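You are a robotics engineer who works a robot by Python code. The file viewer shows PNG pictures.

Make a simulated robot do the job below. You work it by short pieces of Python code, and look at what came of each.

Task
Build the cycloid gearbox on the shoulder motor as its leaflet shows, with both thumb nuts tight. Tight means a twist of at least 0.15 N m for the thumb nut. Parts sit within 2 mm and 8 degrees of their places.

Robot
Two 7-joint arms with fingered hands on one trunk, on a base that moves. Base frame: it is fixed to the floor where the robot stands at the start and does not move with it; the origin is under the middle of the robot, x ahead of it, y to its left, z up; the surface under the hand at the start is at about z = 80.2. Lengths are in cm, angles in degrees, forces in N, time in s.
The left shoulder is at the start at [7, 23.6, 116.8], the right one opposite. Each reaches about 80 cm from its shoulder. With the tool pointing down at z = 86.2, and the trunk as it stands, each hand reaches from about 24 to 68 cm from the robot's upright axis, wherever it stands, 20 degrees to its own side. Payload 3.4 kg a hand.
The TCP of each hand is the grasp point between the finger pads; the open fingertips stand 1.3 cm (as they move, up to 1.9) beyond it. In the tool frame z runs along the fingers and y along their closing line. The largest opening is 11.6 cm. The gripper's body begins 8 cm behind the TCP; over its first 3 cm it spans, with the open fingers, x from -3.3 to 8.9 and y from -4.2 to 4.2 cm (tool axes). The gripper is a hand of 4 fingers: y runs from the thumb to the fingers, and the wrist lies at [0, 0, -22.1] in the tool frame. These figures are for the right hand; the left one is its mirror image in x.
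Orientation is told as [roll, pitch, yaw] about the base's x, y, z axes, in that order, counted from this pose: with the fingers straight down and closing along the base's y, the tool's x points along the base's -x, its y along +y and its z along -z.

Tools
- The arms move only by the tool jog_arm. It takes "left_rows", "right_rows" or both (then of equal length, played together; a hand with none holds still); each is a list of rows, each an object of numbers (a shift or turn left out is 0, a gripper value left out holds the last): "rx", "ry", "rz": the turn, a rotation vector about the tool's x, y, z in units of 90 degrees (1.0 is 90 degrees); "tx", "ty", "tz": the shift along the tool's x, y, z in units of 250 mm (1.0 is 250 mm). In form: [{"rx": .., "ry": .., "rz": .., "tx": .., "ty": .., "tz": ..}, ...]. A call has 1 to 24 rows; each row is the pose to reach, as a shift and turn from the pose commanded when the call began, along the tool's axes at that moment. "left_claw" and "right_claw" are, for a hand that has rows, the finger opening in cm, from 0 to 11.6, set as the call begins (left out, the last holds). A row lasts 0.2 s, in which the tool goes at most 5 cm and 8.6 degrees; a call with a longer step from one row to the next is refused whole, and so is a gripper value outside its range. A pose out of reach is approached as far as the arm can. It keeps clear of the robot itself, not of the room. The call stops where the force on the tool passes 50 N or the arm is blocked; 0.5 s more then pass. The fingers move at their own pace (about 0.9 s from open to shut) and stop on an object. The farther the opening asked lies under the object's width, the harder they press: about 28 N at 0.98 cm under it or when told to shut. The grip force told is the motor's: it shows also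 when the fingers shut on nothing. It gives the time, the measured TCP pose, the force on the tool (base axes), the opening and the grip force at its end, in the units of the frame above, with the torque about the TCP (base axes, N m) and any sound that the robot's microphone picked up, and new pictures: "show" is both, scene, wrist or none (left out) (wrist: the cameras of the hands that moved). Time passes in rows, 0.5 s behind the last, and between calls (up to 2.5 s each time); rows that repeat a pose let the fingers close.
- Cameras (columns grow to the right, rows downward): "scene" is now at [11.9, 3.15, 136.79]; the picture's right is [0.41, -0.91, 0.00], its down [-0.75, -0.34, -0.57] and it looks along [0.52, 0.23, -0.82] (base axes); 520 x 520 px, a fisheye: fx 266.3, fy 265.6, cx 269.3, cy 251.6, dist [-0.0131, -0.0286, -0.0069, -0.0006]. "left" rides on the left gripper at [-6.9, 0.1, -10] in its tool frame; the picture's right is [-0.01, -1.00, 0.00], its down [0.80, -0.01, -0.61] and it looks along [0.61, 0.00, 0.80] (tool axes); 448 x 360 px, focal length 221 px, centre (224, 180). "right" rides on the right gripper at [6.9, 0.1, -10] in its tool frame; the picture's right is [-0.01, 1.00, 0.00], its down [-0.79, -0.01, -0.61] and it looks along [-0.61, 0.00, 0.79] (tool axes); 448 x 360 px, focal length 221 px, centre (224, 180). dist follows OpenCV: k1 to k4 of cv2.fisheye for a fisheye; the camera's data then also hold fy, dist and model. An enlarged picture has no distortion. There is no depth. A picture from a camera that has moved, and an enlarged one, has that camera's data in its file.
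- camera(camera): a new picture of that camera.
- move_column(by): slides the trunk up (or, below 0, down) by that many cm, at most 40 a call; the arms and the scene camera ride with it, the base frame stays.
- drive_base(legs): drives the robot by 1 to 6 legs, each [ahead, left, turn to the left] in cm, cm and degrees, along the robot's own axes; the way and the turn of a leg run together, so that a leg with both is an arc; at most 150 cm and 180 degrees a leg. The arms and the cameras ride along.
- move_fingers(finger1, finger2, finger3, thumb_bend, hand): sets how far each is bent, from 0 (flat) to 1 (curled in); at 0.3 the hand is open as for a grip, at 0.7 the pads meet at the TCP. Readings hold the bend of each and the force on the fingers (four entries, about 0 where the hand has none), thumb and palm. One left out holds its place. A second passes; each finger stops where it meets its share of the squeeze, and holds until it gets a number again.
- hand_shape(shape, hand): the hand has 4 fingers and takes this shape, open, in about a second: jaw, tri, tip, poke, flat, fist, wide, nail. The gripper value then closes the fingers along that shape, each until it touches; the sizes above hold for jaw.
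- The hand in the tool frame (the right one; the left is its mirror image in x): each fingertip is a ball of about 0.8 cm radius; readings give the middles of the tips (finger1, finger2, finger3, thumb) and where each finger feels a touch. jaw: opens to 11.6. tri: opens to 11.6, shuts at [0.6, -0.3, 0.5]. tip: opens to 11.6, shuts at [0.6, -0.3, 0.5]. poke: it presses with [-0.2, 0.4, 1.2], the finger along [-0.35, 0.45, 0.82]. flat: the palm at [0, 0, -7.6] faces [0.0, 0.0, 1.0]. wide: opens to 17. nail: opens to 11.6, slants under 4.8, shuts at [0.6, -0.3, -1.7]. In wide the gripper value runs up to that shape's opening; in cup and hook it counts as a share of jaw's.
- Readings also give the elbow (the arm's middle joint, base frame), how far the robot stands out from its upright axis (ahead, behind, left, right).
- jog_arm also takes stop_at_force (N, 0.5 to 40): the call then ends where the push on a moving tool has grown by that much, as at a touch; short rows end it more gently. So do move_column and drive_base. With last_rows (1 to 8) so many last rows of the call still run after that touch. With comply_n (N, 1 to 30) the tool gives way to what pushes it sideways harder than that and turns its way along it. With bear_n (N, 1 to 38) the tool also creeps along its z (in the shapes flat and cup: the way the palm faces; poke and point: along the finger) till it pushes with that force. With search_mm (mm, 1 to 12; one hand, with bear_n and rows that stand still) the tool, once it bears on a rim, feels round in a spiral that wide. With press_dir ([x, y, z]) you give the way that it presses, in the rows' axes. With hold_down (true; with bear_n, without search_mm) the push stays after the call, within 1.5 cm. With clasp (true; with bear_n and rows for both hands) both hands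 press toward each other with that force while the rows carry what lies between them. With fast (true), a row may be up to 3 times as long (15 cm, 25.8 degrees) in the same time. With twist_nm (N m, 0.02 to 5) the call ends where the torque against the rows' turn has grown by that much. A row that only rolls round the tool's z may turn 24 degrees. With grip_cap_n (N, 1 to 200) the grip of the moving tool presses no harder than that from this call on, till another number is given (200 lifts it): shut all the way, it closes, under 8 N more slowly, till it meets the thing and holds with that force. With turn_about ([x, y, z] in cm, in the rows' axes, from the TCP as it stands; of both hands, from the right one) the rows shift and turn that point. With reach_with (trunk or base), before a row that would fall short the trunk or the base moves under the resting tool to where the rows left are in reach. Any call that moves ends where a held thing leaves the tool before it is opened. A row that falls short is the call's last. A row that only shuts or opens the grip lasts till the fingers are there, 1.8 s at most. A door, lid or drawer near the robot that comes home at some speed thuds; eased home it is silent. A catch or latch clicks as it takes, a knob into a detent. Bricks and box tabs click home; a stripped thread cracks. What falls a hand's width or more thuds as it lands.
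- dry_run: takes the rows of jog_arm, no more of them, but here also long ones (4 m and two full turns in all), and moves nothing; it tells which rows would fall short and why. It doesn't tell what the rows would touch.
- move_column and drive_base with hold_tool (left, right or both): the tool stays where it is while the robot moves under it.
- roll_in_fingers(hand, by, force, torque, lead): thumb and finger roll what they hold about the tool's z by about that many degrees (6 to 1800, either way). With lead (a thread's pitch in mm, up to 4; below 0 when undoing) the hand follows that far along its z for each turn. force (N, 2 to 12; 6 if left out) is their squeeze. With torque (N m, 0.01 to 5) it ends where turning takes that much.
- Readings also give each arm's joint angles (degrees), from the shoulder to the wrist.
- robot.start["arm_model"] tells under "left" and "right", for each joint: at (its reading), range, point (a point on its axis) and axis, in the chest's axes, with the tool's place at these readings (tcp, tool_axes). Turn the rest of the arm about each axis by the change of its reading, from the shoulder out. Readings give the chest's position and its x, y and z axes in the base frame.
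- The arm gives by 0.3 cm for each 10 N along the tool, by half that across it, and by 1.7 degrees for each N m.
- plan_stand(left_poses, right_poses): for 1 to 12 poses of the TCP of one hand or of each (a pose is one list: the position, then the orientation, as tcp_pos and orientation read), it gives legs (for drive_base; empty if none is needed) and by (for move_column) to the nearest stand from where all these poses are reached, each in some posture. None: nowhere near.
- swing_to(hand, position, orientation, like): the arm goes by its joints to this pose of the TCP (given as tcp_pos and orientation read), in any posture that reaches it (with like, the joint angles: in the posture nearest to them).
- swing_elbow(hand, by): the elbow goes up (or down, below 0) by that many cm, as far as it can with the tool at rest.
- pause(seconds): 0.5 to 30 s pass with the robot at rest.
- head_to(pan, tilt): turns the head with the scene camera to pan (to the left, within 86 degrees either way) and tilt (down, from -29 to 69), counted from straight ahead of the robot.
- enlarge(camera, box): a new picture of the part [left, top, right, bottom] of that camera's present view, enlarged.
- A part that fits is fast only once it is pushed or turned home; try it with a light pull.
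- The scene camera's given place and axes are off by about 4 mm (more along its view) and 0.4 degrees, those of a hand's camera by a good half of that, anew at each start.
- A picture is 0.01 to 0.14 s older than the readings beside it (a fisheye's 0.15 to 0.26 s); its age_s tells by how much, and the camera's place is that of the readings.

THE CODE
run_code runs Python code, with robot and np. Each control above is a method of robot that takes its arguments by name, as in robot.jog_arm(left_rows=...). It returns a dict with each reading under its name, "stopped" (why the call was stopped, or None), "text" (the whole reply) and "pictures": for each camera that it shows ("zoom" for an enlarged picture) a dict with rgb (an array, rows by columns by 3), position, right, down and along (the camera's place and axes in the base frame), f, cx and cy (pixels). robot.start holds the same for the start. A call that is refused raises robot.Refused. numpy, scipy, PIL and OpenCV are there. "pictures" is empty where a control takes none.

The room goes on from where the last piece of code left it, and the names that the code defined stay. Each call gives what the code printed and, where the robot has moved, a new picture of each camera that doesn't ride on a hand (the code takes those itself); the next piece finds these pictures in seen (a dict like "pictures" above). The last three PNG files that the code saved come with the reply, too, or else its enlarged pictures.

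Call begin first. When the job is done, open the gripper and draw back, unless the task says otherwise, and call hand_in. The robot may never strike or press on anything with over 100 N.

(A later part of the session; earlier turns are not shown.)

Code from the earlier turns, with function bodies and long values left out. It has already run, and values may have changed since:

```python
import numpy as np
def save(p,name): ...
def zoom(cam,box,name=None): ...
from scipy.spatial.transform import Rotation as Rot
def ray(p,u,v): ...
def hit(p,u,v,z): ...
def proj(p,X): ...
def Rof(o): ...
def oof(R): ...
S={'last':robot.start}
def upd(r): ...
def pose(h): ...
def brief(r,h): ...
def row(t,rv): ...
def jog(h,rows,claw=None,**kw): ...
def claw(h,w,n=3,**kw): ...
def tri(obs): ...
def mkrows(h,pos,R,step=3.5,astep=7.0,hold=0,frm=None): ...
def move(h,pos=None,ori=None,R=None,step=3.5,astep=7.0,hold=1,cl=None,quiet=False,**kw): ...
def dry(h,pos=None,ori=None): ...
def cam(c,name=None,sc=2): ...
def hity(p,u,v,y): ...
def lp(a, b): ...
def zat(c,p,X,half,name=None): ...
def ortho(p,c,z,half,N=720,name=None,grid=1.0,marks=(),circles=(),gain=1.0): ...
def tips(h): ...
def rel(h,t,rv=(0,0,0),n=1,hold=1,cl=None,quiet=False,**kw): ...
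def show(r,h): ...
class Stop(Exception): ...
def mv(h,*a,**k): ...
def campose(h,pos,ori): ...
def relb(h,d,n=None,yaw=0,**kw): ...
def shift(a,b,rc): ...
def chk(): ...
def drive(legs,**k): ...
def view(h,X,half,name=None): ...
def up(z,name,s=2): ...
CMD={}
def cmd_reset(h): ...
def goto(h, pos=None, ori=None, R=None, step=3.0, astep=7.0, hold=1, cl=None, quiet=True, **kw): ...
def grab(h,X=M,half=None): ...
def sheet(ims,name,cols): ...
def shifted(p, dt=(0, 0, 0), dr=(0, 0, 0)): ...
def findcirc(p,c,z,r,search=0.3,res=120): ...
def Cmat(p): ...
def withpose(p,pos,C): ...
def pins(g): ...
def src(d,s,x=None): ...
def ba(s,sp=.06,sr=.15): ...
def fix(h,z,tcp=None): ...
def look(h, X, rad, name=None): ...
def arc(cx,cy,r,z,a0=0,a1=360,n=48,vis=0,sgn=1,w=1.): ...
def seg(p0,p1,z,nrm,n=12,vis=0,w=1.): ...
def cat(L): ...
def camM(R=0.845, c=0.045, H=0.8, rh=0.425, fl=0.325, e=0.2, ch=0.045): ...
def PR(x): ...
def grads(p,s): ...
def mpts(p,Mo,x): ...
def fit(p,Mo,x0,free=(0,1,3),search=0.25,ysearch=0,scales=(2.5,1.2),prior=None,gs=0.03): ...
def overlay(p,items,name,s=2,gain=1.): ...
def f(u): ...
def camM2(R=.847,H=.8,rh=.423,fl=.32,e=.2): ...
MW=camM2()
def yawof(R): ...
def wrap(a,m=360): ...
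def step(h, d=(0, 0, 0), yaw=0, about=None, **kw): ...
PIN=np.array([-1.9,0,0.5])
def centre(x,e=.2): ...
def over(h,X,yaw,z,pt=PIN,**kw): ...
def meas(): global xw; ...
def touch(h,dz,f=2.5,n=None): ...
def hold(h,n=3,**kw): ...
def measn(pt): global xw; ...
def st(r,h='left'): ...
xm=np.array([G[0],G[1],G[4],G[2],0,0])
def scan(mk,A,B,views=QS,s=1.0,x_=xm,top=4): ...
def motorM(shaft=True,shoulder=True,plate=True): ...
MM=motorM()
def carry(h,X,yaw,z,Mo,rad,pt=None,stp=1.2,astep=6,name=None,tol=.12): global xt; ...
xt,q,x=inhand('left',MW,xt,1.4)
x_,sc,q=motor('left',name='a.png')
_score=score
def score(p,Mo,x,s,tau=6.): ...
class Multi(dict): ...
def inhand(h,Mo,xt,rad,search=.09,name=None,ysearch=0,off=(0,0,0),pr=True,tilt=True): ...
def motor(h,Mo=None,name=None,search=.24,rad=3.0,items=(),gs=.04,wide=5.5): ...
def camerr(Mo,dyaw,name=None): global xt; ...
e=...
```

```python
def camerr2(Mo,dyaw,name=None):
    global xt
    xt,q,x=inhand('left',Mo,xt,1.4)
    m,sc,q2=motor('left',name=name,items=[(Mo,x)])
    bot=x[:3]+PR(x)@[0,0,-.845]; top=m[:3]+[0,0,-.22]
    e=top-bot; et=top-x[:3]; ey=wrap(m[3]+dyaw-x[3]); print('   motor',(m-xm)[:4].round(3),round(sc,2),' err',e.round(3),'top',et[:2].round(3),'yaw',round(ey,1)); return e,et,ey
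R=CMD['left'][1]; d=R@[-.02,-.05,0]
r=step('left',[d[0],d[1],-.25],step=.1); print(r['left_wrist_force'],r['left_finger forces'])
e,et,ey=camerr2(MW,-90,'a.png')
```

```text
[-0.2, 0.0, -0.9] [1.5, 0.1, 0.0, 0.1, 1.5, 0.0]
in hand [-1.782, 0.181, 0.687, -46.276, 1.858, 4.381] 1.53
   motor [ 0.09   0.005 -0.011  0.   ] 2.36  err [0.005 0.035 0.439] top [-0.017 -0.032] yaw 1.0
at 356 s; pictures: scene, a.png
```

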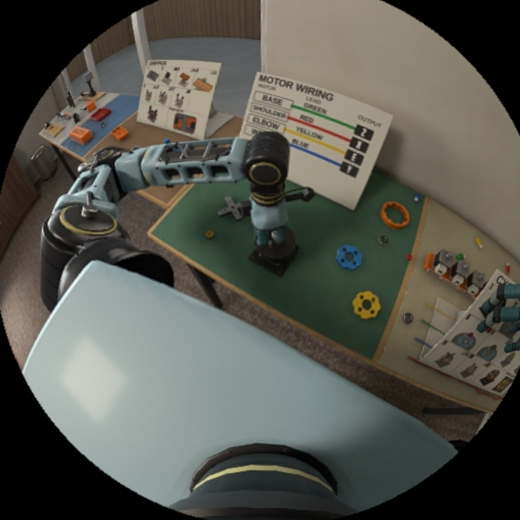

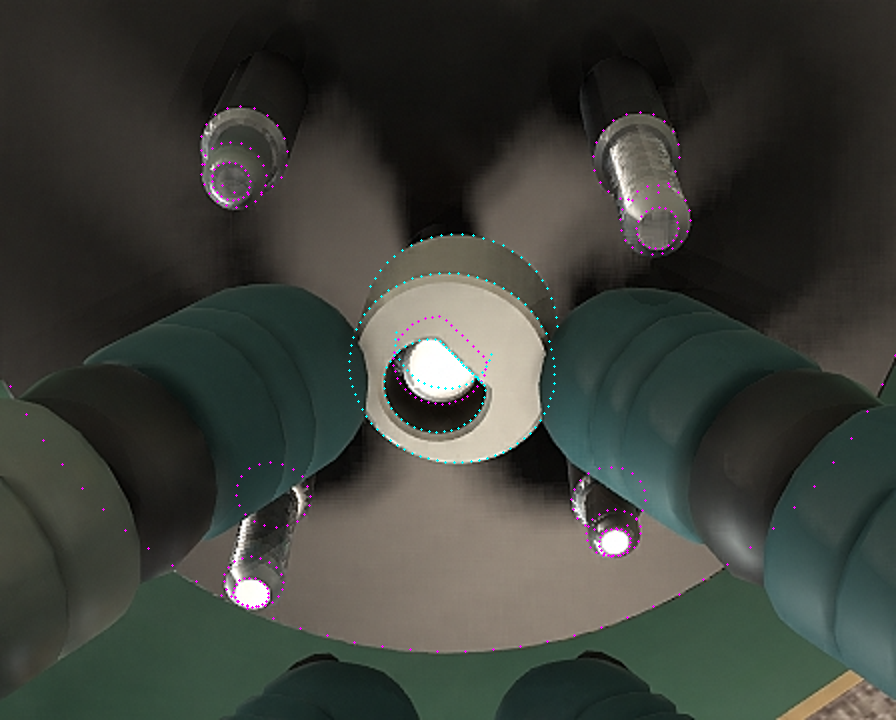

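```python
r=step('left',[-.01,-.02,-.6],step=.1,stop_at_force=3); print(r['left_wrist_force'],r['left_finger forces'])
e,et,ey=camerr2(MW,-90)
r=step('left',[.5*et[0],.5*et[1],-.9],step=.15,stop_at_force=3); print(r['left_wrist_force'],r['left_finger forces'])
e,et,ey=camerr2(MW,-90,'a.png')
```

```text
[0.7, 1.2, 0.2] [2.1, 0.0, 0.0, 0.0, 1.2, 0.1]
in hand [-1.78, 0.198, 0.665, -45.882, -0.581, 1.243] 1.37
   motor [-0.042  0.095  0.008  0.025] 2.65  err [0.009 0.039 0.961] top [-0.011  0.031] yaw 0.6
[-0.6, 0.4, 1.1] [1.7, 0.0, 0.0, 0.0, 1.4, 0.0]
in hand [-1.787, 0.175, 0.69, -45.844, -0.239, 1.895] 1.11
   motor [-0.028  0.056  0.105  0.014] 2.84  err [-0.005  0.043  1.825] top [-0.025  0.023] yaw 0.6
at 360 s; pictures: scene, a.png
```

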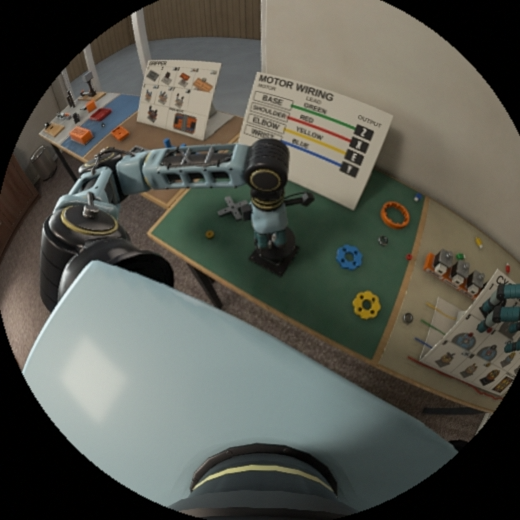

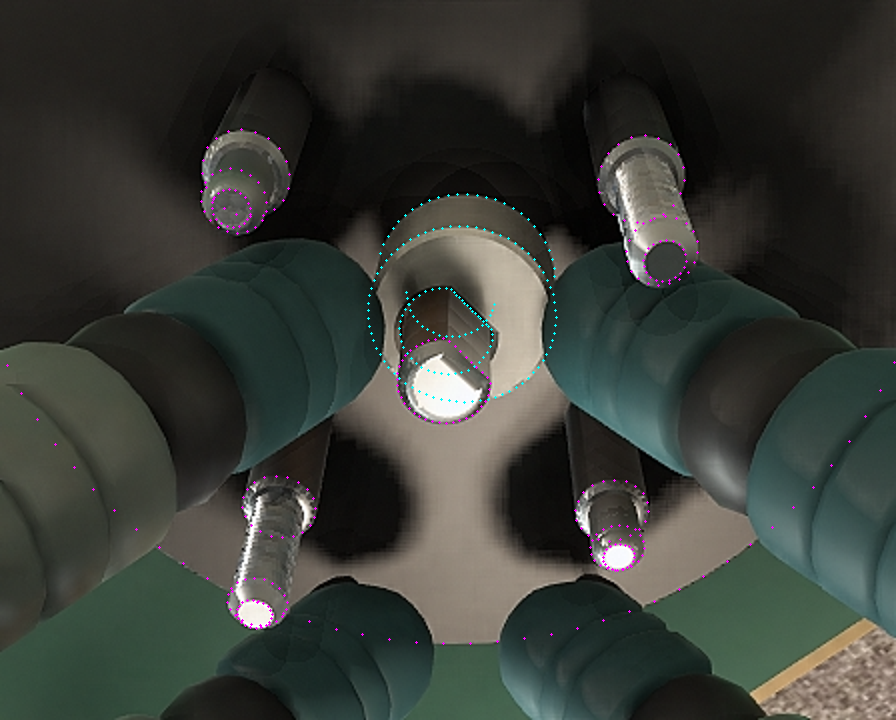

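```python
r=touch('left',.7,f=2.5); brief(r,'left')
e,et,ey=camerr2(MW,-90)
r=hold('left',4,claw=2.6)
cmd_reset('left'); step('left',[0,0,4.5],step=1)
m,sc,q=motor('left'); 
def onmotor(m,dx,dy,dz,yaw): 
    return np.r_[m[:3]+PR(m)@[dx,dy,dz],m[3]+yaw,0,0]
x,sc=fit(q,MW,onmotor(m,0,0,-1.7,-90),search=.06,free=(0,1,2,3)); print((x-m).round(3),sc)
overlay(q,[(MM,m),(MW,x)],'a.png')
```

```text
t 361.9 stop stopped in row 8 (left hand): the force on the tool changed by as much as was asked; the commanded pose now lies on the row's line, as far along as the tool got pos [31.09, 49.57, 88.48] ori [-0.1, 0.0, -40.6] F [1.1, 0.4, 1.9] T [0.01, -0.05, 0.02] w 1.45 gf 1.8
t 361.9 stop stopped in row 8 (left hand): the force on the tool changed by as much as was asked; the commanded pose now lies on the row's line, as far along as the tool got pos [31.09, 49.57, 88.48] ori [-0.1, 0.0, -40.6] F [1.1, 0.4, 1.9] T [0.01, -0.05, 0.02] w 1.45 gf 1.8
in hand [-1.732, 0.178, 0.778, -44.545, 0.523, 0.163] 1.14
   motor [-0.    -0.015  0.003 -0.059] 2.93  err [ 0.043 -0.004  2.502] top [ 0.047 -0.01 ] yaw -0.7
[ -0.028  -0.037  -1.715 -82.247   0.      0.   ] 1.5018246935617057
at 365 s; pictures: scene, a.png
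```

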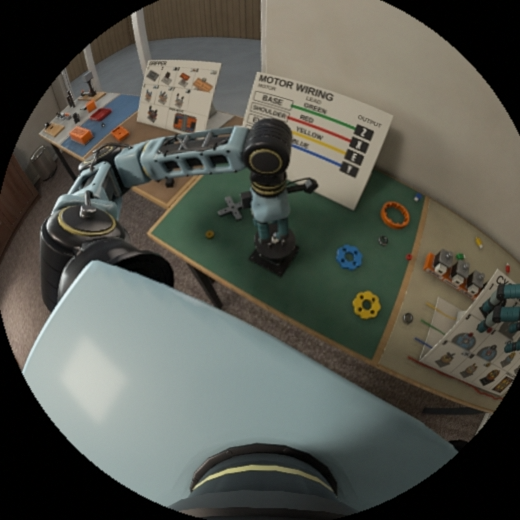

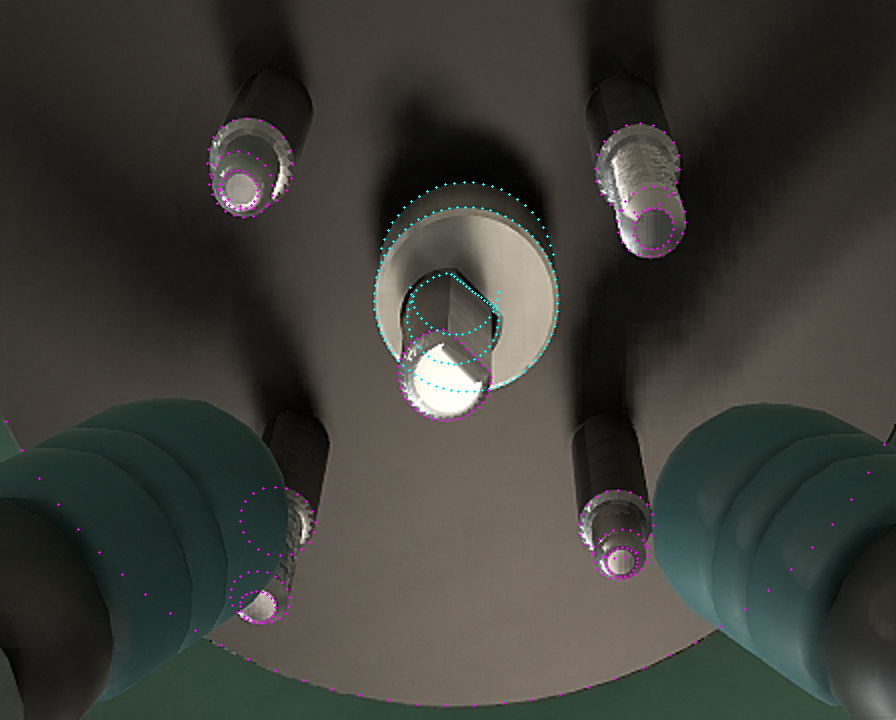

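```python
r=goto('left',[32,49,101],[0,0,-90])
cmd_reset('right'); r=goto('right',[27,0,116],[0,0,0]); print(r['right_elbow'],r['right_joint angles'])
r=drive([[0,-26,0],[9,0,0]]); print(r['left_elbow'],r['right_elbow'],r['chest position'])
cmd_reset('left'); cmd_reset('right')
upd(robot.head_to(pan=30,tilt=58))
for X in [[36.2,11,81.5],[53,26,81.5],[33.4,22.5,81.5],[32.6,48.6,93]]: dry('left',X,[0,0,-90])
```

```text
[8.91, -20.99, 125.61] [123.7, 79.1, -88.8, 128.9, 117.7, -111.9, -35.1]
base [4.59, 2.59, -0.7] None L [41.04, 22.7, 101.08] R [35.89, -26.45, 115.86]
[26.78, 48.36, 115.08] [17.76, -47.6, 125.66] [4.74, 2.56, 121.13]
every row is in reach
left fingertips at the last pose, as now bent (base frame): [[38.2, 9.2, 81.1], [38.2, 13.0, 81.2], [34.0, 13.0, 81.1], [34.1, 9.2, 81.2]]
every row is in reach
left fingertips at the last pose, as now bent (base frame): [[55.1, 24.2, 81.1], [55.1, 28.0, 81.2], [50.9, 28.0, 81.1], [50.9, 24.2, 81.2]]
every row is in reach
left fingertips at the last pose, as now bent (base frame): [[35.4, 20.7, 81.1], [35.4, 24.5, 81.1], [31.2, 24.5, 81.0], [31.3, 20.7, 81.1]]
every row is in reach
left fingertips at the last pose, as now bent (base frame): [[34.6, 46.8, 92.5], [34.6, 50.6, 92.6], [30.4, 50.6, 92.5], [30.5, 46.8, 92.6]]
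at 374 s; pictures: scene
```

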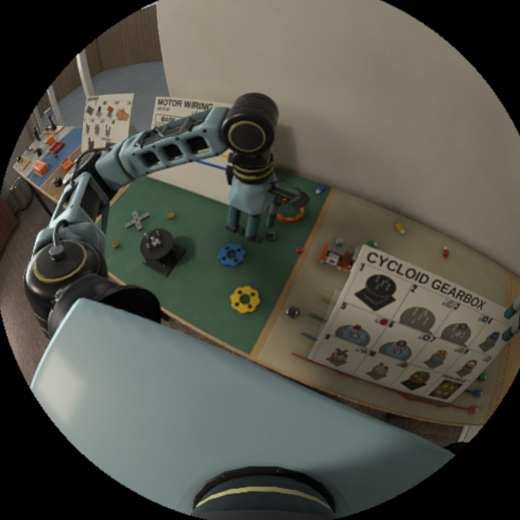

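```python
r=over('left',[53,26],-130.8,90,cl=4.2); print(r['left_elbow'],r['left_joint angles'])
r=over('left',[53,26],-130.8,84.5)
q=look('left',[53,26,81],2.2,'a.png')
ortho(q,[53,26],81.0,2.2,name='b.png',grid=.5,gain=1.3)
cam('left','c.png')
```

```text
[29.05, 45.69, 111.73] [58.6, 50.3, -64.4, 95.9, 70.3, -92.2, 0.6]
at 377 s; pictures: scene, a.png, b.png, c.png
```

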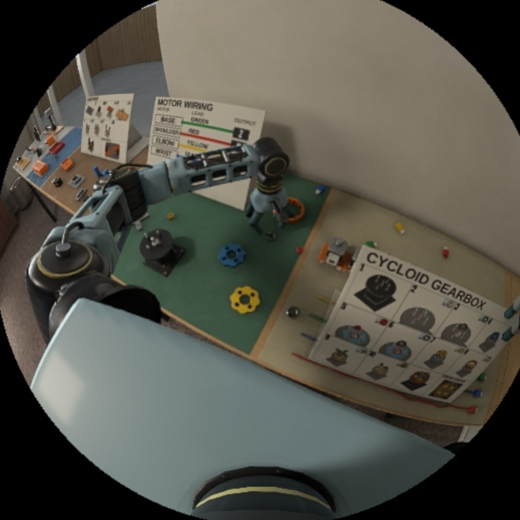

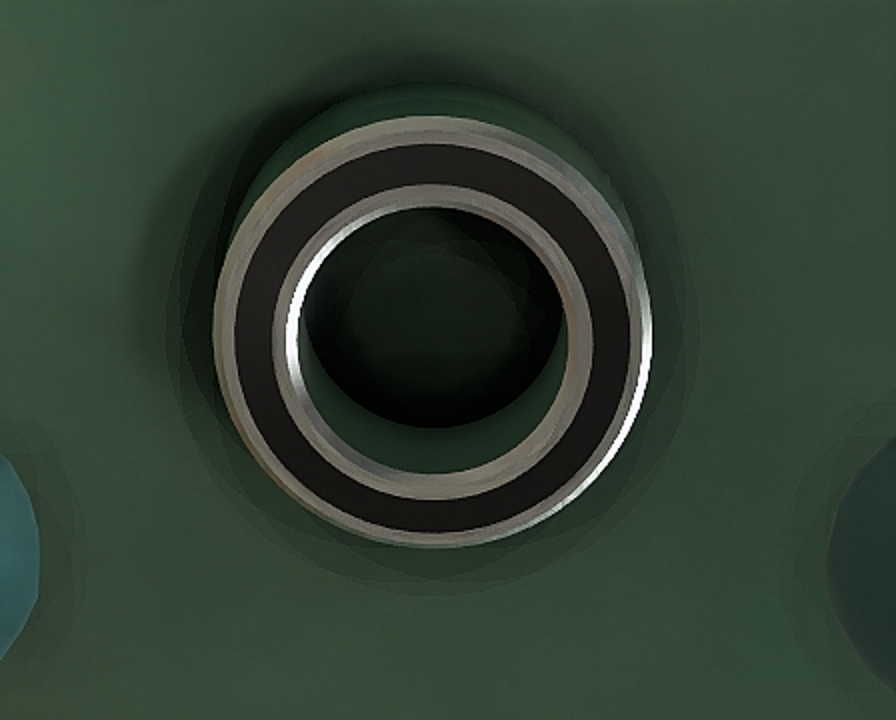

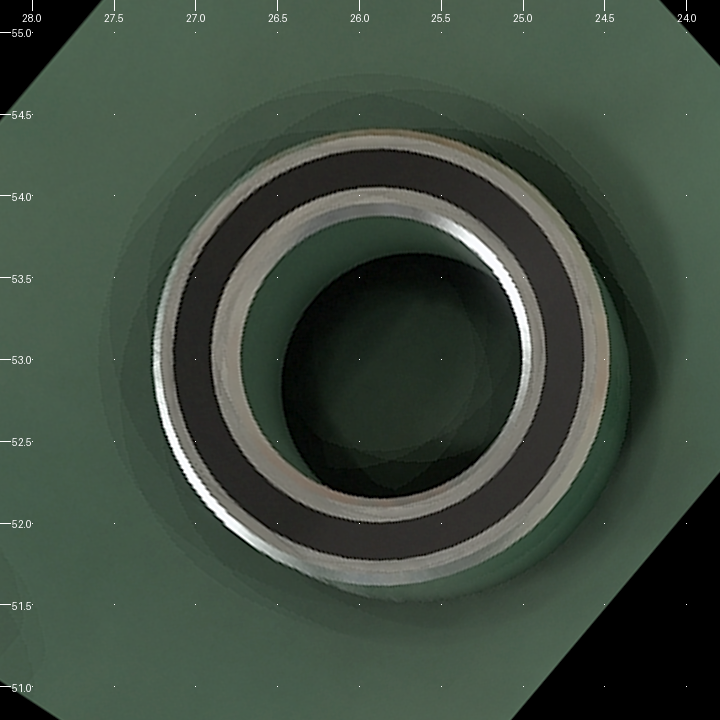

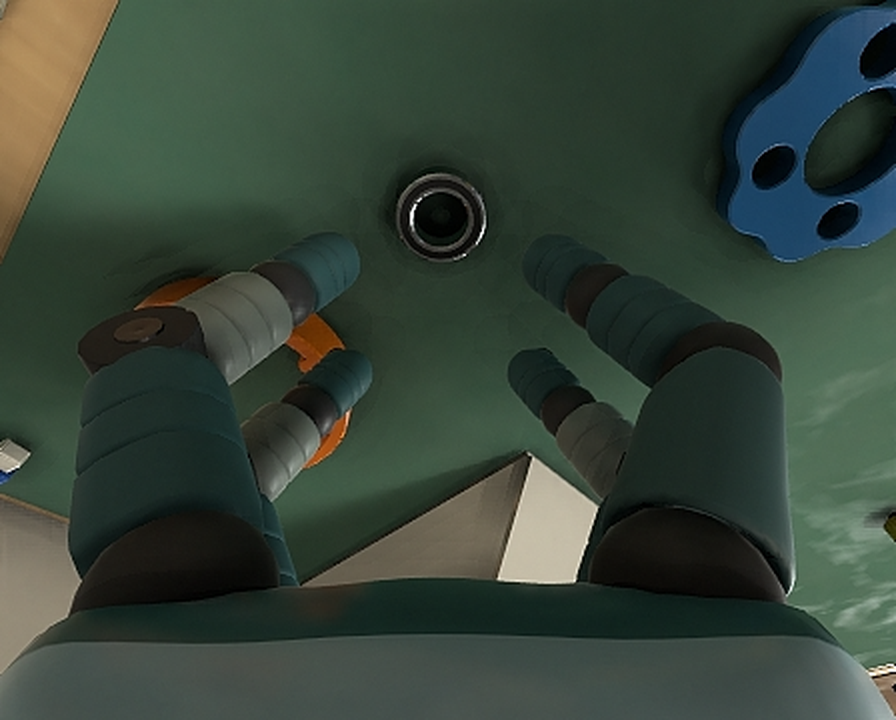

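```python
seal=cat([arc(0,0,1.25,0,n=72),arc(0,0,1.02,0,n=72)])
xb,sc=fit(q,seal,[53.03,25.88,81.05,0,0,0],search=.09,free=(0,1)); print(xb,sc)
print('seal',scan(lambda a,b:cat([arc(0,0,a,0),arc(0,0,b,0)]),np.arange(1.2,1.3,.004),np.arange(.97,1.07,.004),[q],x_=xb,top=1))
print('outer',scan(lambda r,z:arc(0,0,r,z),np.arange(1.33,1.45,.005),np.arange(-.2,.05,.01),[q],x_=xb,top=2))
print('inner',scan(lambda r,z:arc(0,0,r,z),np.arange(.8,.92,.005),np.arange(-.2,.05,.01),[q],x_=xb,top=2))
print('inner bottom',scan(lambda r,z:arc(0,0,r,z,sgn=-1,vis=1),np.arange(.86,.875,.005),np.arange(-1.1,-.5,.01),[q],x_=xb,top=2))
print('outer bottom',scan(lambda r,z:arc(0,0,r,z,vis=1),np.arange(1.385,1.4,.005),np.arange(-1.1,-.5,.01),[q],x_=xb,top=2))
```

```text
[53.01965549 25.87289687 81.05        0.          0.          0.        ] 2.233878435892059
seal [(np.float64(1.256), np.float64(1.014), np.float64(2.23))]
outer [(np.float64(1.395), np.float64(-0.07), np.float64(2.05)), (np.float64(1.36), np.float64(-0.2), np.float64(1.39))]
inner [(np.float64(0.865), np.float64(-0.06), np.float64(2.3)), (np.float64(0.805), np.float64(-0.15), np.float64(0.49))]
inner bottom [(np.float64(0.86), np.float64(-0.82), np.float64(1.9)), (np.float64(0.865), np.float64(-0.84), np.float64(1.89))]
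outer bottom [(np.float64(1.395), np.float64(-0.73), np.float64(0.89)), (np.float64(1.39), np.float64(-0.86), np.float64(0.74))]
at 377 s; pictures: none, as the robot has not moved
```

```python
MB=cat([arc(0,0,1.256,0,n=64),arc(0,0,1.014,0,n=64),arc(0,0,1.395,-.07,n=64,w=.7),arc(0,0,.865,-.06,n=48,w=.7),arc(0,0,.865,-.83,sgn=-1,vis=1,n=48,w=.4),arc(0,0,1.395,-.83,vis=1,n=48,w=.3)])
def Rtilt(yaw,t=0): return Rof([0,0,yaw])@Rot.from_euler('y',t,degrees=True).as_matrix()
def over(h,X,yaw,z,pt=PIN,tilt=0,**kw):
    R=Rtilt(yaw,tilt); p=np.array([X[0],X[1],0])-R@np.array(pt); p[2]=z
    return goto(h,p,R=R,**kw)
def findpart(h,Mo,x0,rad,search=.24,ysearch=0,free=(0,1,2,3),name=None):
    q=look(h,x0[:3],rad); x,sc=fit(q,Mo,x0,search=search,ysearch=ysearch,free=free,gs=.04)
    if name: overlay(q,[(Mo,x)],name)
    return x,sc,q
def approach(h,Mo,x0,rad,pt,gaps=(.8,.4,.25),e=0,free=(0,1,2,3),dyaw=None):
    # gaps: wanted height of pt over the part's reference plane
    for g in list(gaps)+[None]:
        x,sc,q=findpart(h,Mo,x0,rad,free=free); p,R=q['tool']; m=(p+R@pt)-centre(x,e)
        dy=0 if dyaw is None else wrap(x[3]-yawof(R)-dyaw)
        print('  off',m.round(3),round(dy,1),round(sc,2))
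        if g is None: break
        step(h,[-.75*m[0],-.75*m[1],min(0,g-m[2])],dy if abs(dy)>.8 else 0,about=pt)
    return x
r=over('left',xb,-130.8,83,tilt=1.,cl=3.6,step=1)
x=approach('left',MB,xb,2.0,PIN,gaps=(.9,.55,.4),free=(0,1,2))
r=touch('left',1.0)
r=hold('left',7,bear_n=8); st(r)
r=hold('left',6,claw=2.35,grip_cap_n=2,bear_n=8); st(r)
r=hold('left',8,bear_n=10); st(r)
xt,q,x=inhand('left',MB,np.r_[-1.9,0,.5,0,-1,0],1.9,search=.21,name='a.png')
```

```text
off [ 0.162 -0.163  1.449] 0 2.23
  off [0.019 0.026 1.011] 0 2.24
  off [ 0.026 -0.036  0.479] 0 2.24
  off [-0.016 -0.027  0.412] 0 2.24
t 382.1 stop stopped in row 7 (left hand): the force on the tool changed by as much as was asked; the commanded pose now lies on the row's line, as far along as the tool got pos [54.2, 27.35, 81.55] ori [0.2, 1.0, -130.7] F [-0.5, 0.8, 1.2] T [-0.02, 0.02, -0.02] w 3.7 gf 0.1
z 81.56 Fz [0.91, 1.28, 6.94] w 3.67 gf 0.1 ff [2.0, 0.1, 0.0, 0.1, 4.8, 0.1] 
   tips [[-1.87, 2.61, 0.55], [1.93, 2.57, 0.43], [1.99, -2.62, 0.38], [-1.79, -2.66, 0.41]] 
   touch [[-2.32, 2.84, 1.38], None, None, [-2.35, -2.78, 1.36]]
z 81.52 Fz [-0.54, 0.66, 7.01] w 2.95 gf 2.1 ff [2.6, 0.0, 0.0, 0.0, 4.6, 0.1] 
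   tips [[-1.89, 2.06, 0.43], [1.84, 1.98, 0.39], [1.96, -1.95, 0.46], [-1.88, -2.21, 0.35]] 
   touch [[-2.23, 2.2, 1.19], None, None, [-2.21, -2.33, 1.31]]
z 81.51 Fz [-0.77, 0.7, 9.35] w 2.99 gf 1.4 ff [3.4, 0.5, 0.0, 0.0, 6.2, 0.0] 
   tips [[-1.89, 2.06, 0.43], [1.84, 1.98, 0.39], [1.96, -1.95, 0.46], [-1.88, -2.21, 0.35]] 
   touch [[-2.27, 2.24, 1.14], [1.45, 2.2, 1.24], None, [-2.2, -2.3, 1.14]]
in hand [-1.739, -0.04, 0.488, 1.485, 0.849, -0.024] 2.21
at 387 s; pictures: scene, a.png
```

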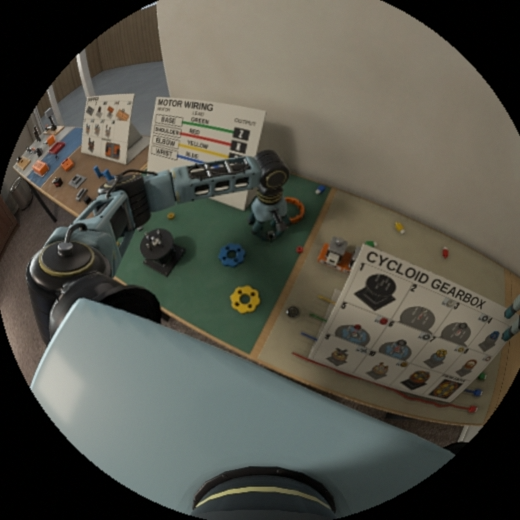

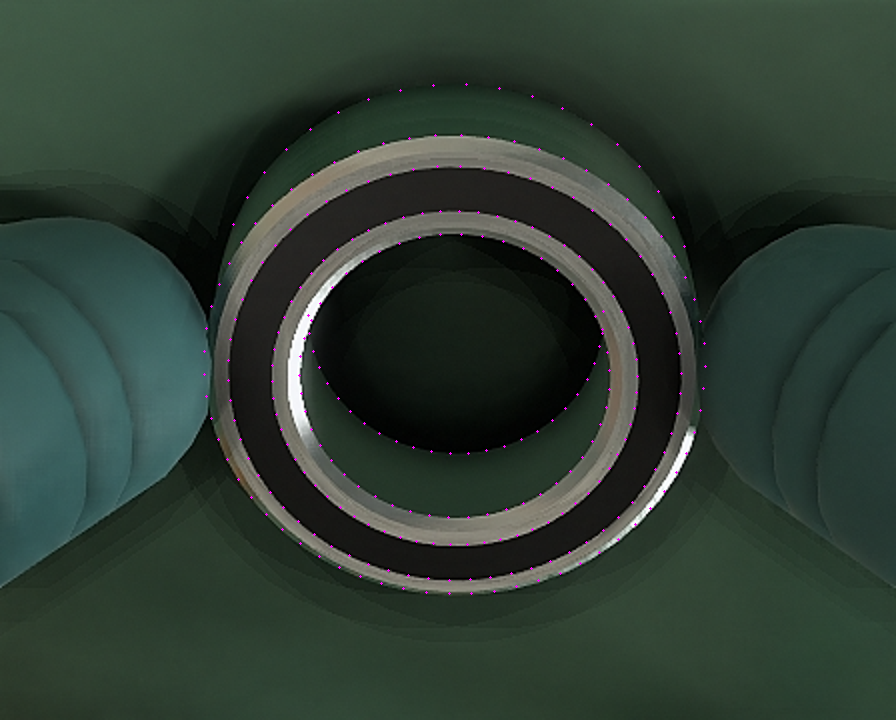

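```python
def unload(h,dz=.35):
    p,R=CMD[h]; r=rel(h,R.T@np.array([0,0,dz]),quiet=True); CMD[h]=(np.array([p[0],p[1],pose(h)[0][2]]),R); return r
def press_centred(h,Mo,x0,rad,pt,e=0,f=5,free=(0,1,2),tol=.07):
    for i in range(4):
        r=touch(h,.8); r=hold(h,6,bear_n=f)
        x,sc,q=findpart(h,Mo,x0,rad,free=free); p,R=q['tool']; m=(p+R@pt)-centre(x,e); print('  pressed',m.round(3),'tool',(R.T@m).round(3),round(sc,2))
        if abs((R.T@m)[0])<tol and abs((R.T@m)[1])<.15: break
        unload(h,.4); step(h,[-.8*m[0],-.8*m[1],0])
    return x
r=hold('left',3,claw=3.4); unload('left',.55)
d=CMD['left'][1]@[.12,0,0]; step('left',[d[0],d[1],0])
press_centred('left',MB,xb,2.0,PIN)
r=hold('left',6,claw=2.3,grip_cap_n=3,bear_n=5); st(r)
r=hold('left',6,bear_n=7); st(r)
xt,q,x=inhand('left',MB,np.r_[-1.9,0,.5,0,1,0],1.9,search=.21,name='a.png')
unload('left',.8); r=hold('left',3); st(r)
xt,q,x=inhand('left',MB,xt,1.9,name='b.png')
for i in range(2):
    r=upd(robot.pause(seconds=3)); xt,q,x=inhand('left',MB,xt,1.9,name='b.png')
st(r)
```

```text
t 391.6 stop stopped in row 5 (left hand): the force on the tool changed by as much as was asked; the commanded pose now lies on the row's line, as far along as the tool got pos [54.35, 27.25, 81.53] ori [-0.1, 0.9, -131.0] F [-0.3, -0.7, 0.7] T [0.0, 0.02, 0.05] w 3.44 gf 0.1
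  pressed [-0.018  0.069  0.102] tool [ 0.042 -0.059 -0.101] 2.25
z 81.51 Fz [0.97, -0.47, 4.64] w 2.49 gf 2.5 ff [7.5, 0.0, 0.0, 0.1, 2.4, 0.0] 
   tips [[-1.83, 2.16, 0.37], [1.83, 1.67, 0.22], [1.93, -1.42, 0.35], [-1.93, -1.98, 0.39]] 
   touch [[-2.1, 2.05, 1.1], None, None, [-1.92, -1.21, 0.55]]
z 81.49 Fz [1.14, 0.04, 6.49] w 2.51 gf 3.0 ff [8.5, 0.0, 0.0, 0.0, 4.6, 0.0] 
   tips [[-1.86, 2.04, 0.41], [1.83, 1.67, 0.22], [1.93, -1.42, 0.35], [-1.93, -1.98, 0.39]] 
   touch [[-2.09, 2.04, 1.14], None, None, [-1.88, -1.71, 0.76]]
in hand [-1.896, 0.029, 0.529, 2.904, 0.868, 0.199] 2.1
z 82.13 Fz [-0.05, -0.09, -0.24] w 2.47 gf 3.1 ff [2.4, 0.0, 0.1, 0.0, 2.5, 0.0] 
   tips [[-1.88, 2.06, 0.56], [1.83, 1.67, 0.22], [1.93, -1.42, 0.35], [-1.93, -1.98, 0.39]] 
   touch [[-1.93, 1.4, 0.58], None, None, [-1.91, -1.35, 0.51]]
in hand [-1.897, 0.037, 0.572, 4.415, 0.804, 1.039] 2.02
in hand [-1.897, 0.037, 0.571, 5.536, 0.78, 1.04] 2.04
in hand [-1.897, 0.037, 0.571, 5.536, 0.779, 1.04] 2.02
z 82.12 Fz [0.21, 0.14, -0.12] w 2.47 gf 2.9 ff [2.4, 0.1, 0.1, 0.1, 2.4, 0.0] 
   tips [[-1.88, 2.06, 0.56], [1.83, 1.67, 0.22], [1.93, -1.42, 0.35], [-1.93, -1.98, 0.39]] 
   touch [[-1.91, 1.48, 0.64], None, None, [-1.86, -1.29, 0.49]]
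at 404 s; pictures: scene, a.png, b.png
```

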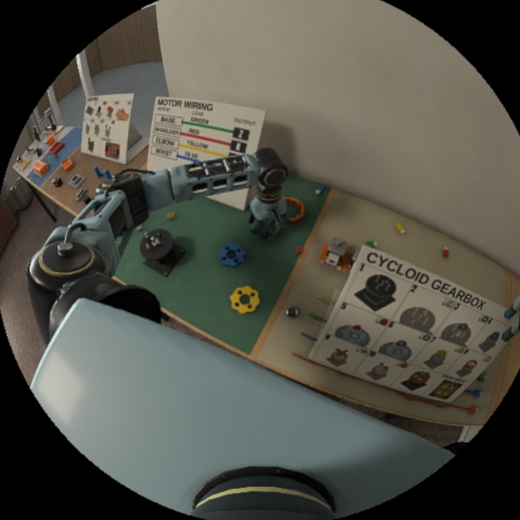

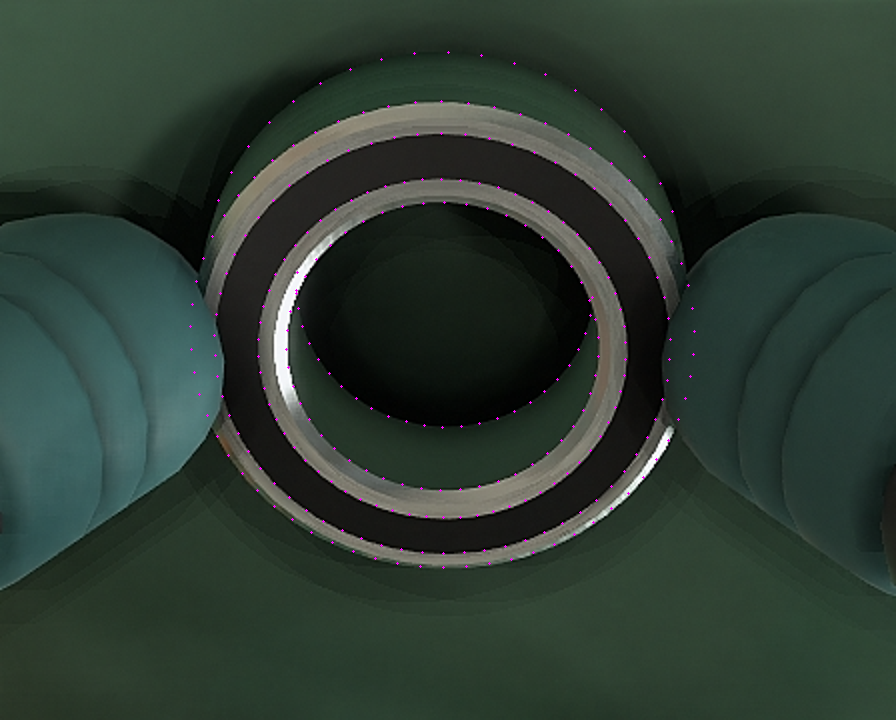

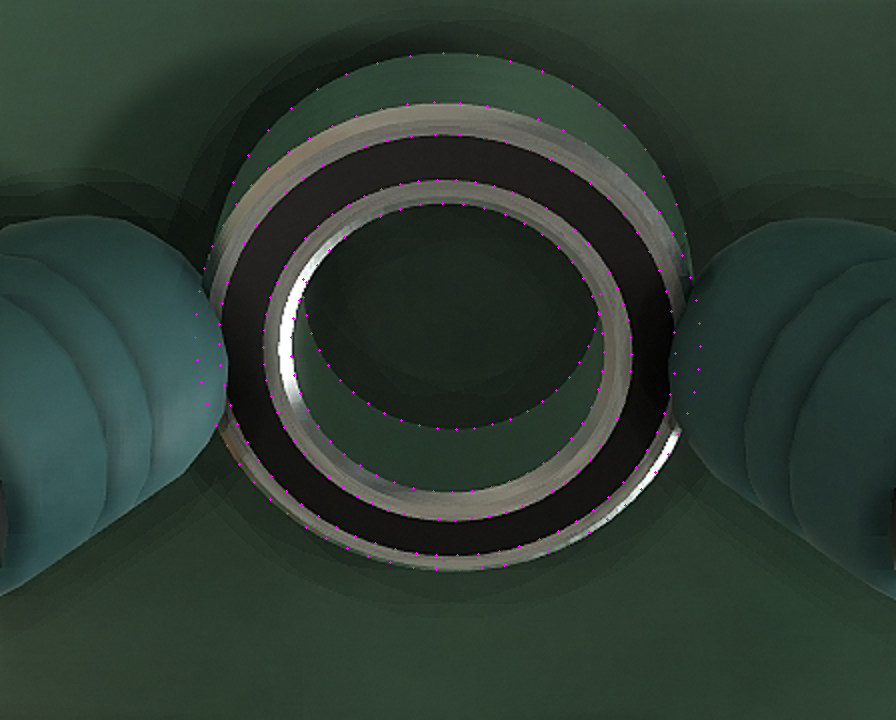

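```python
def carry(h,X,yaw,z,Mo,rad,pt=None,stp=1.5,astep=6,name=None,tol=.1,tilt=0,off=(0,0,0)):
    global xt
    pt=xt[:3] if pt is None else pt
    r=over(h,X,yaw,z,pt=pt,step=stp,astep=astep,tilt=tilt)
    xn,q,x=inhand(h,Mo,xt,rad,name=name,off=off); d=np.linalg.norm(xn[:3]-xt[:3]); xt=xn
    print('   ',r[h+'_tcp_pos'],r[h+'_finger forces'])
    if d>tol: raise Stop('slip')
cmd_reset('left')
carry('left',[50,34],-130.8,82.8,MB,1.9,tilt=1)
carry('left',[45,40],-130.8,83.0,MB,1.9,tilt=1)
carry('left',[44,42],-130.8,93.0,MB,1.9,tilt=1)
C1=onmotor(xm,0,-.2,0,0)
carry('left',C1,-130.8,93.0,MB,1.9,tilt=1)
m,sc,q=motor('left',name='a.png',search=.4); print((m-xm).round(3),sc,S['last']['left_joint angles'],S['last']['left_elbow'])
```

```text
in hand [-1.897, 0.036, 0.583, 4.896, 0.793, 1.084] 1.93
    [51.28, 35.41, 82.68] [2.4, 0.1, 0.0, 0.0, 2.3, 0.1]
in hand [-1.895, 0.034, 0.604, 5.393, 0.714, 1.155] 1.9
    [46.29, 41.59, 83.01] [2.3, 0.1, 0.0, 0.1, 2.3, 0.0]
in hand [-1.893, 0.034, 0.602, 6.305, 0.717, 1.16] 1.76
    [45.26, 43.4, 92.93] [2.2, 0.0, 0.1, 0.0, 2.3, 0.0]
t 412.1 stop stopped in row 10 (left hand): the held thing left the tool; the commanded pose is now the measured one pos [33.87, 49.69, 92.99] ori [0.0, 0.9, -130.4] F [-0.4, -0.2, -0.2] T [0.0, 0.02, 0.0] w 2.23 gf 0.0
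Traceback (most recent call last):
  File "code74", line 14, in <module>
    carry('left',C1,-130.8,93.0,MB,1.9,tilt=1)
    ~~~~~^^^^^^^^^^^^^^^^^^^^^^^^^^^^^^^^^^^^^
  File "code74", line 5, in carry
    r=over(h,X,yaw,z,pt=pt,step=stp,astep=astep,tilt=tilt)
  File "code72", line 6, in over
    return goto(h,p,R=R,**kw)
  File "code44", line 16, in goto
    brief(r,h); cmd_reset(h); raise Stop(r['stopped'])
                              ^^^^^^^^^^^^^^^^^^^^^^^^
Stop: stopped in row 10 (left hand): the held thing left the tool; the commanded pose is now the measured one
at 412 s; pictures: scene, 735_zoom.png, 739_zoom.png, 743_zoom.png
```

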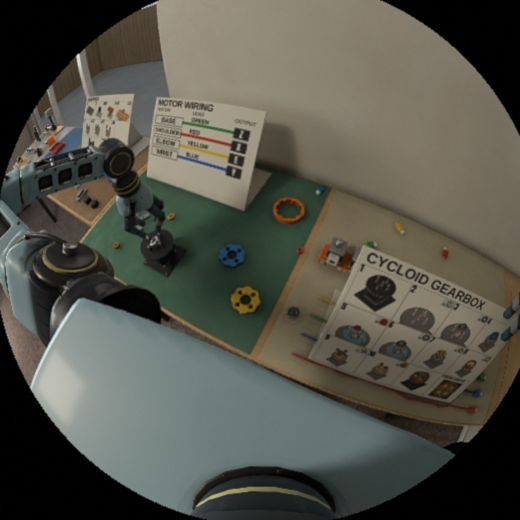

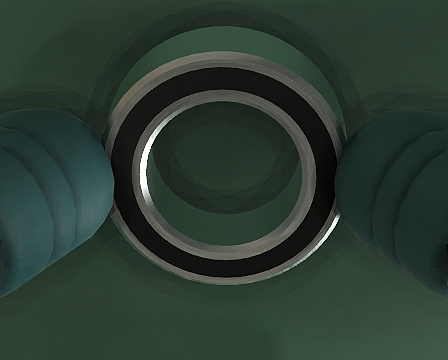

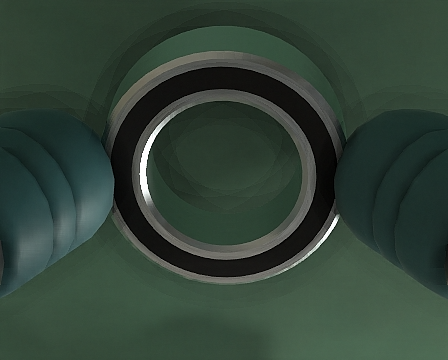

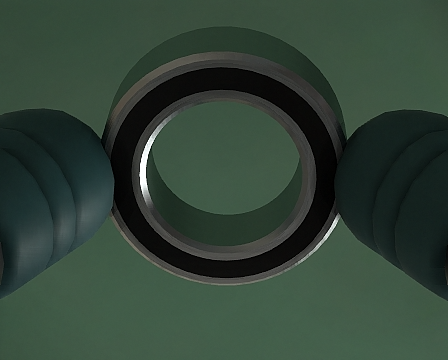

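```python
r=hold('left',3,claw=4.0); show(r,'left')
cam('left','a.png')
m,sc,q=motor('left',search=.4); print((m-xm).round(3),sc); up(look('left',xm[:3]+[0,0,-1],4.5),'b.png')
```

```text
t: 413.3
left_tcp_pos: [33.89, 49.69, 92.98]
left_orientation: [0.0, 0.9, -130.4]
left_wrist_force: [-0.2, -0.3, 0.2]
left_mean force: [0.23, -0.12, -0.07]
left_torque: [0.0, 0.0, 0.0]
left_grip_width: 4.0
left_gripper_force: 0.1
left_shape: jaw
left_bend: [0.56, 0.56, 0.56, 0.56]
left_finger forces: [0.0, 0.0, 0.1, 0.1, 0.0, 0.0]
left_fingertips: [[-1.93, 2.8, 0.51], [1.87, 2.81, 0.49], [1.87, -2.75, 0.5], [-1.86, -2.85, 0.47]]
left_joint angles: [46.4, 115.1, -69.7, 123.9, 92.7, -63.5, -28.3]
left_elbow: [6.12, 52.13, 128.68]
left joints allow a turn about the tool's z of: [140.0, -200.0]
[0.079 0.026 0.065 0.003 0.    0.   ] 2.8221320962193013
at 413 s; pictures: scene, a.png, b.png
```

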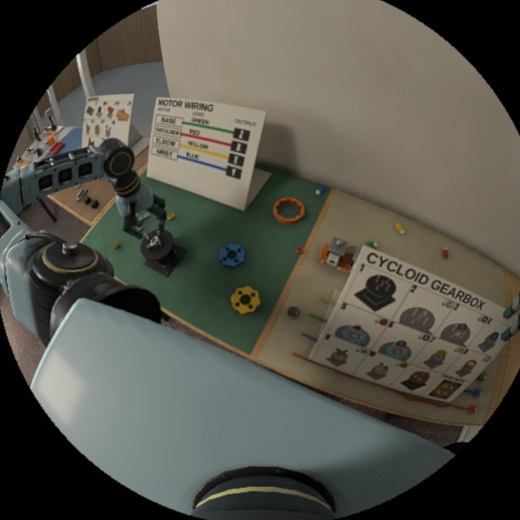

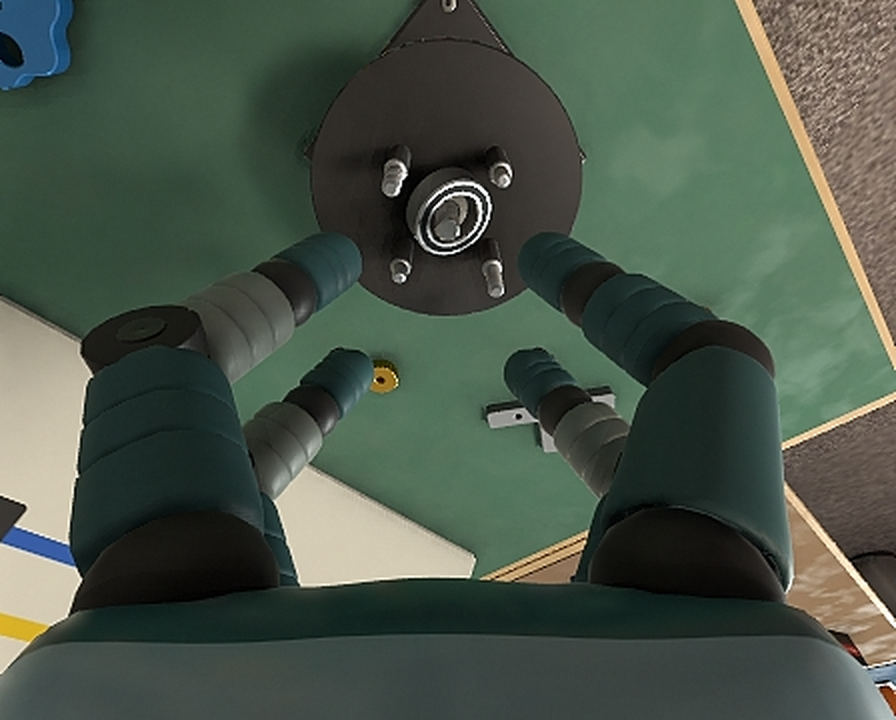

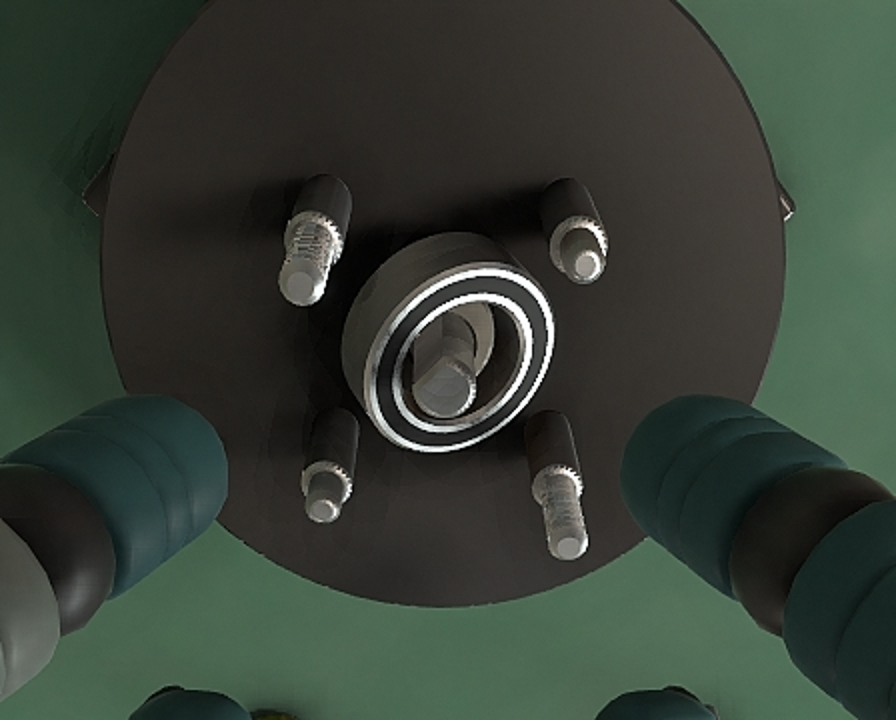

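```python
cmd_reset('left')
def fit6(q,Mo,x0,spread,n=400,keep=6,seed=0):
    rg=np.random.default_rng(seed); X=np.array(x0)+rg.uniform(-1,1,(n,6))*spread
    s=np.array([score(q,Mo,x,4.) for x in X]); best=[]
    for i in np.argsort(-s)[:keep]:
        best.append(fit(q,Mo,X[i],search=0,free=(0,1,2,4,5) if spread[3]==0 else (0,1,2,3,4,5),scales=(4.,2.5,1.2)))
    return max(best,key=lambda a:a[1])
m,sc,q=motor('left')
x,sc=fit6(q,MB,np.r_[m[:3]+[0,.5,-1.1],0,-22,0],np.array([.3,.4,.3,0,10,10]),n=3000,keep=10); print((x-m).round(2),x[4:].round(1),sc)
overlay(q,[(MB,x),(MW,onmotor(m,0,0,-1.7,-90))],'a.png'); xrel=x-np.r_[m[:3],0,0,0]
r=over('left',xm,-175,95,pt=[1,0,0])
m,sc,q=motor('left',search=.4)
x,sc=fit(q,MB,xrel+np.r_[m[:3],0,0,0],search=.06,free=(0,1,2,4,5)); print((x-m).round(2),x[4:].round(1),sc)
overlay(q,[(MB,x),(MW,onmotor(m,0,0,-1.7,-90))],'b.png')
```

```text
[ -0.16   0.2   -1.15  -4.23 -26.02 -10.99] [-26. -11.] 2.3241891402131514
[ -0.2    0.2   -1.1   -4.27 -25.81 -10.63] [-25.8 -10.6] 2.0688233339398066
at 415 s; pictures: scene, a.png, b.png
```

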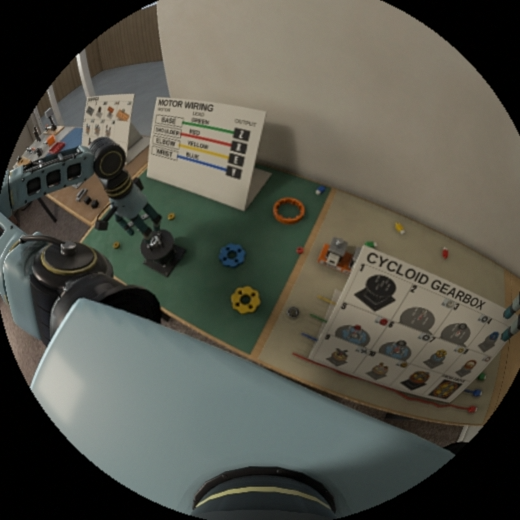

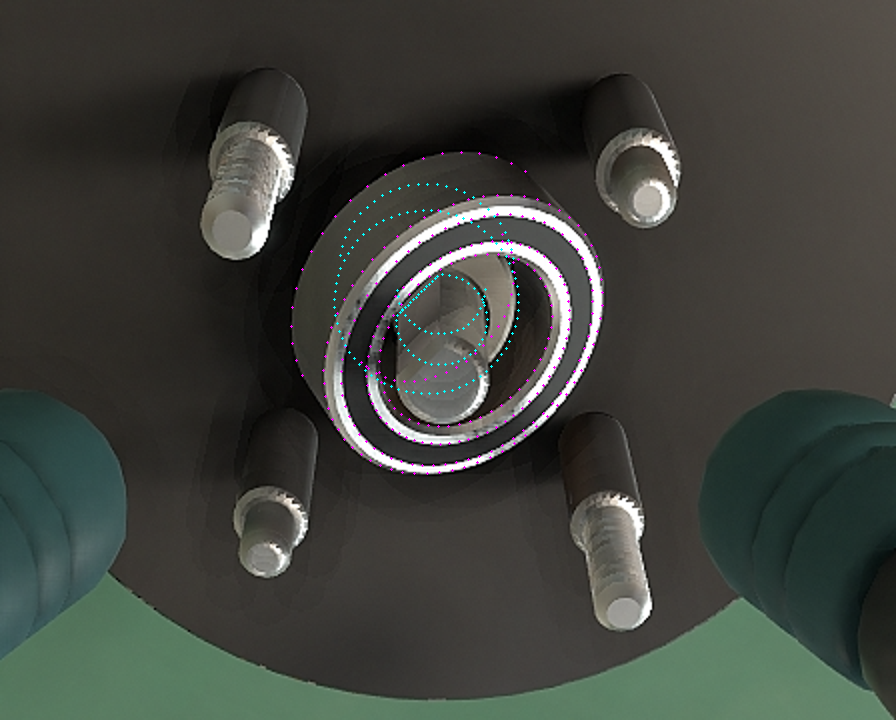

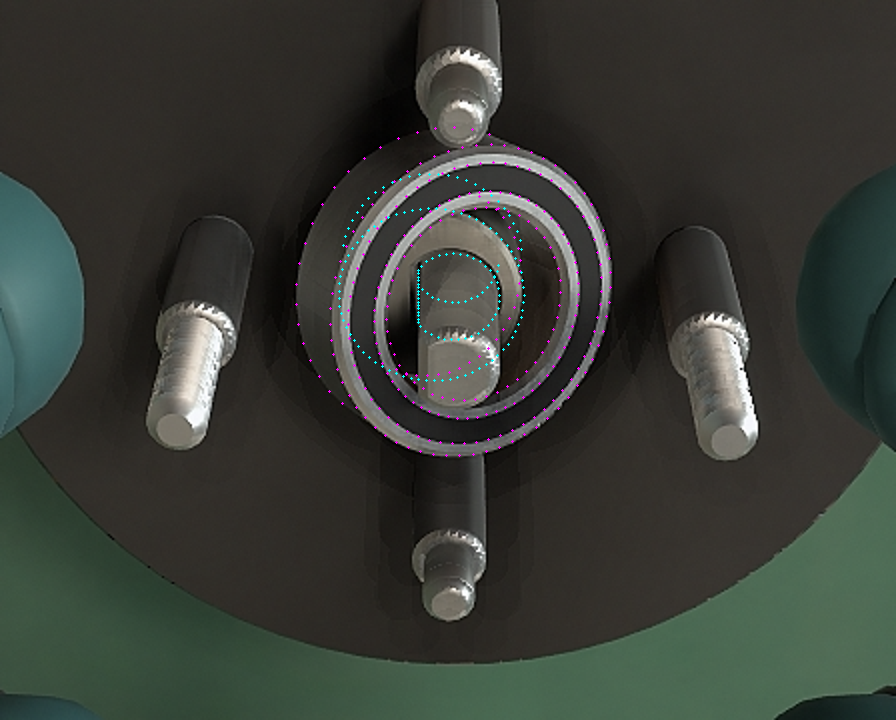

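```python
TIP=np.array([-1.9,3.3,.5]); az=np.radians(-43); u=np.array([np.cos(az),np.sin(az),0])
r=over('left',xm[:3]+1.1*u,-130.8,92.6,pt=TIP,cl=5.0); print(r['left_fingertips'])
def tiperr(target,TIP,name=None,items=()):
    m,sc,q=motor('left',name=name,search=.32); p,R=q['tool']; e=m[:3]+target-(p+R@TIP); print('tip err',e.round(2),round(sc,2)); return e,m,q
for gz in [1.2,.6]:
    e,m,q=tiperr(1.1*u+[0,0,gz],TIP); step('left',e*[.8,.8,1],step=.5)
e,m,q=tiperr(1.1*u+[0,0,.2],TIP,'a.png')
r=relb('left',np.r_[e[:2]*.5+.12*u[:2],e[2]-.35],n=8,stop_at_force=3); st(r)
e,m,q=tiperr(1.1*u,TIP); up(q,'b.png')
x,sc=fit(q,MB,xrel+np.r_[m[:3],0,0,0],search=.06,free=(0,1,2,4,5)); print((x-m).round(2),x[4:].round(1),sc)
```

```text
[[-1.89, 3.35, 0.44], [1.85, 3.3, 0.49], [1.89, -3.36, 0.52], [-1.86, -3.28, 0.47]]
tip err [ 0.29  0.18 -1.32] 2.31
tip err [-0.1  -0.08 -0.63] 2.23
tip err [ 0.01  0.07 -0.38] 2.49
t 421.1 stop None pos [32.21, 51.47, 89.91] ori [0.1, -0.1, -131.0] F [0.8, -0.2, 0.7] T [-0.04, 0.02, 0.01] w 5.0 gf 0.0
z 89.91 Fz [0.8, -0.2, 0.7] w 5.0 gf 0.0 ff [0.9, 0.0, 0.1, 0.1, 0.0, 0.0] 
   tips [[-1.89, 3.38, 0.47], [1.85, 3.3, 0.49], [1.89, -3.36, 0.52], [-1.86, -3.28, 0.47]] 
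   touch [[-2.07, 3.67, 1.27], None, None, None]
tip err [-0.05 -0.05  0.18] 2.54
[  0.13   0.42  -1.85  -4.33 -33.69 -12.35] [-33.7 -12.4] 1.1698035236186473
at 421 s; pictures: scene, a.png, b.png
```

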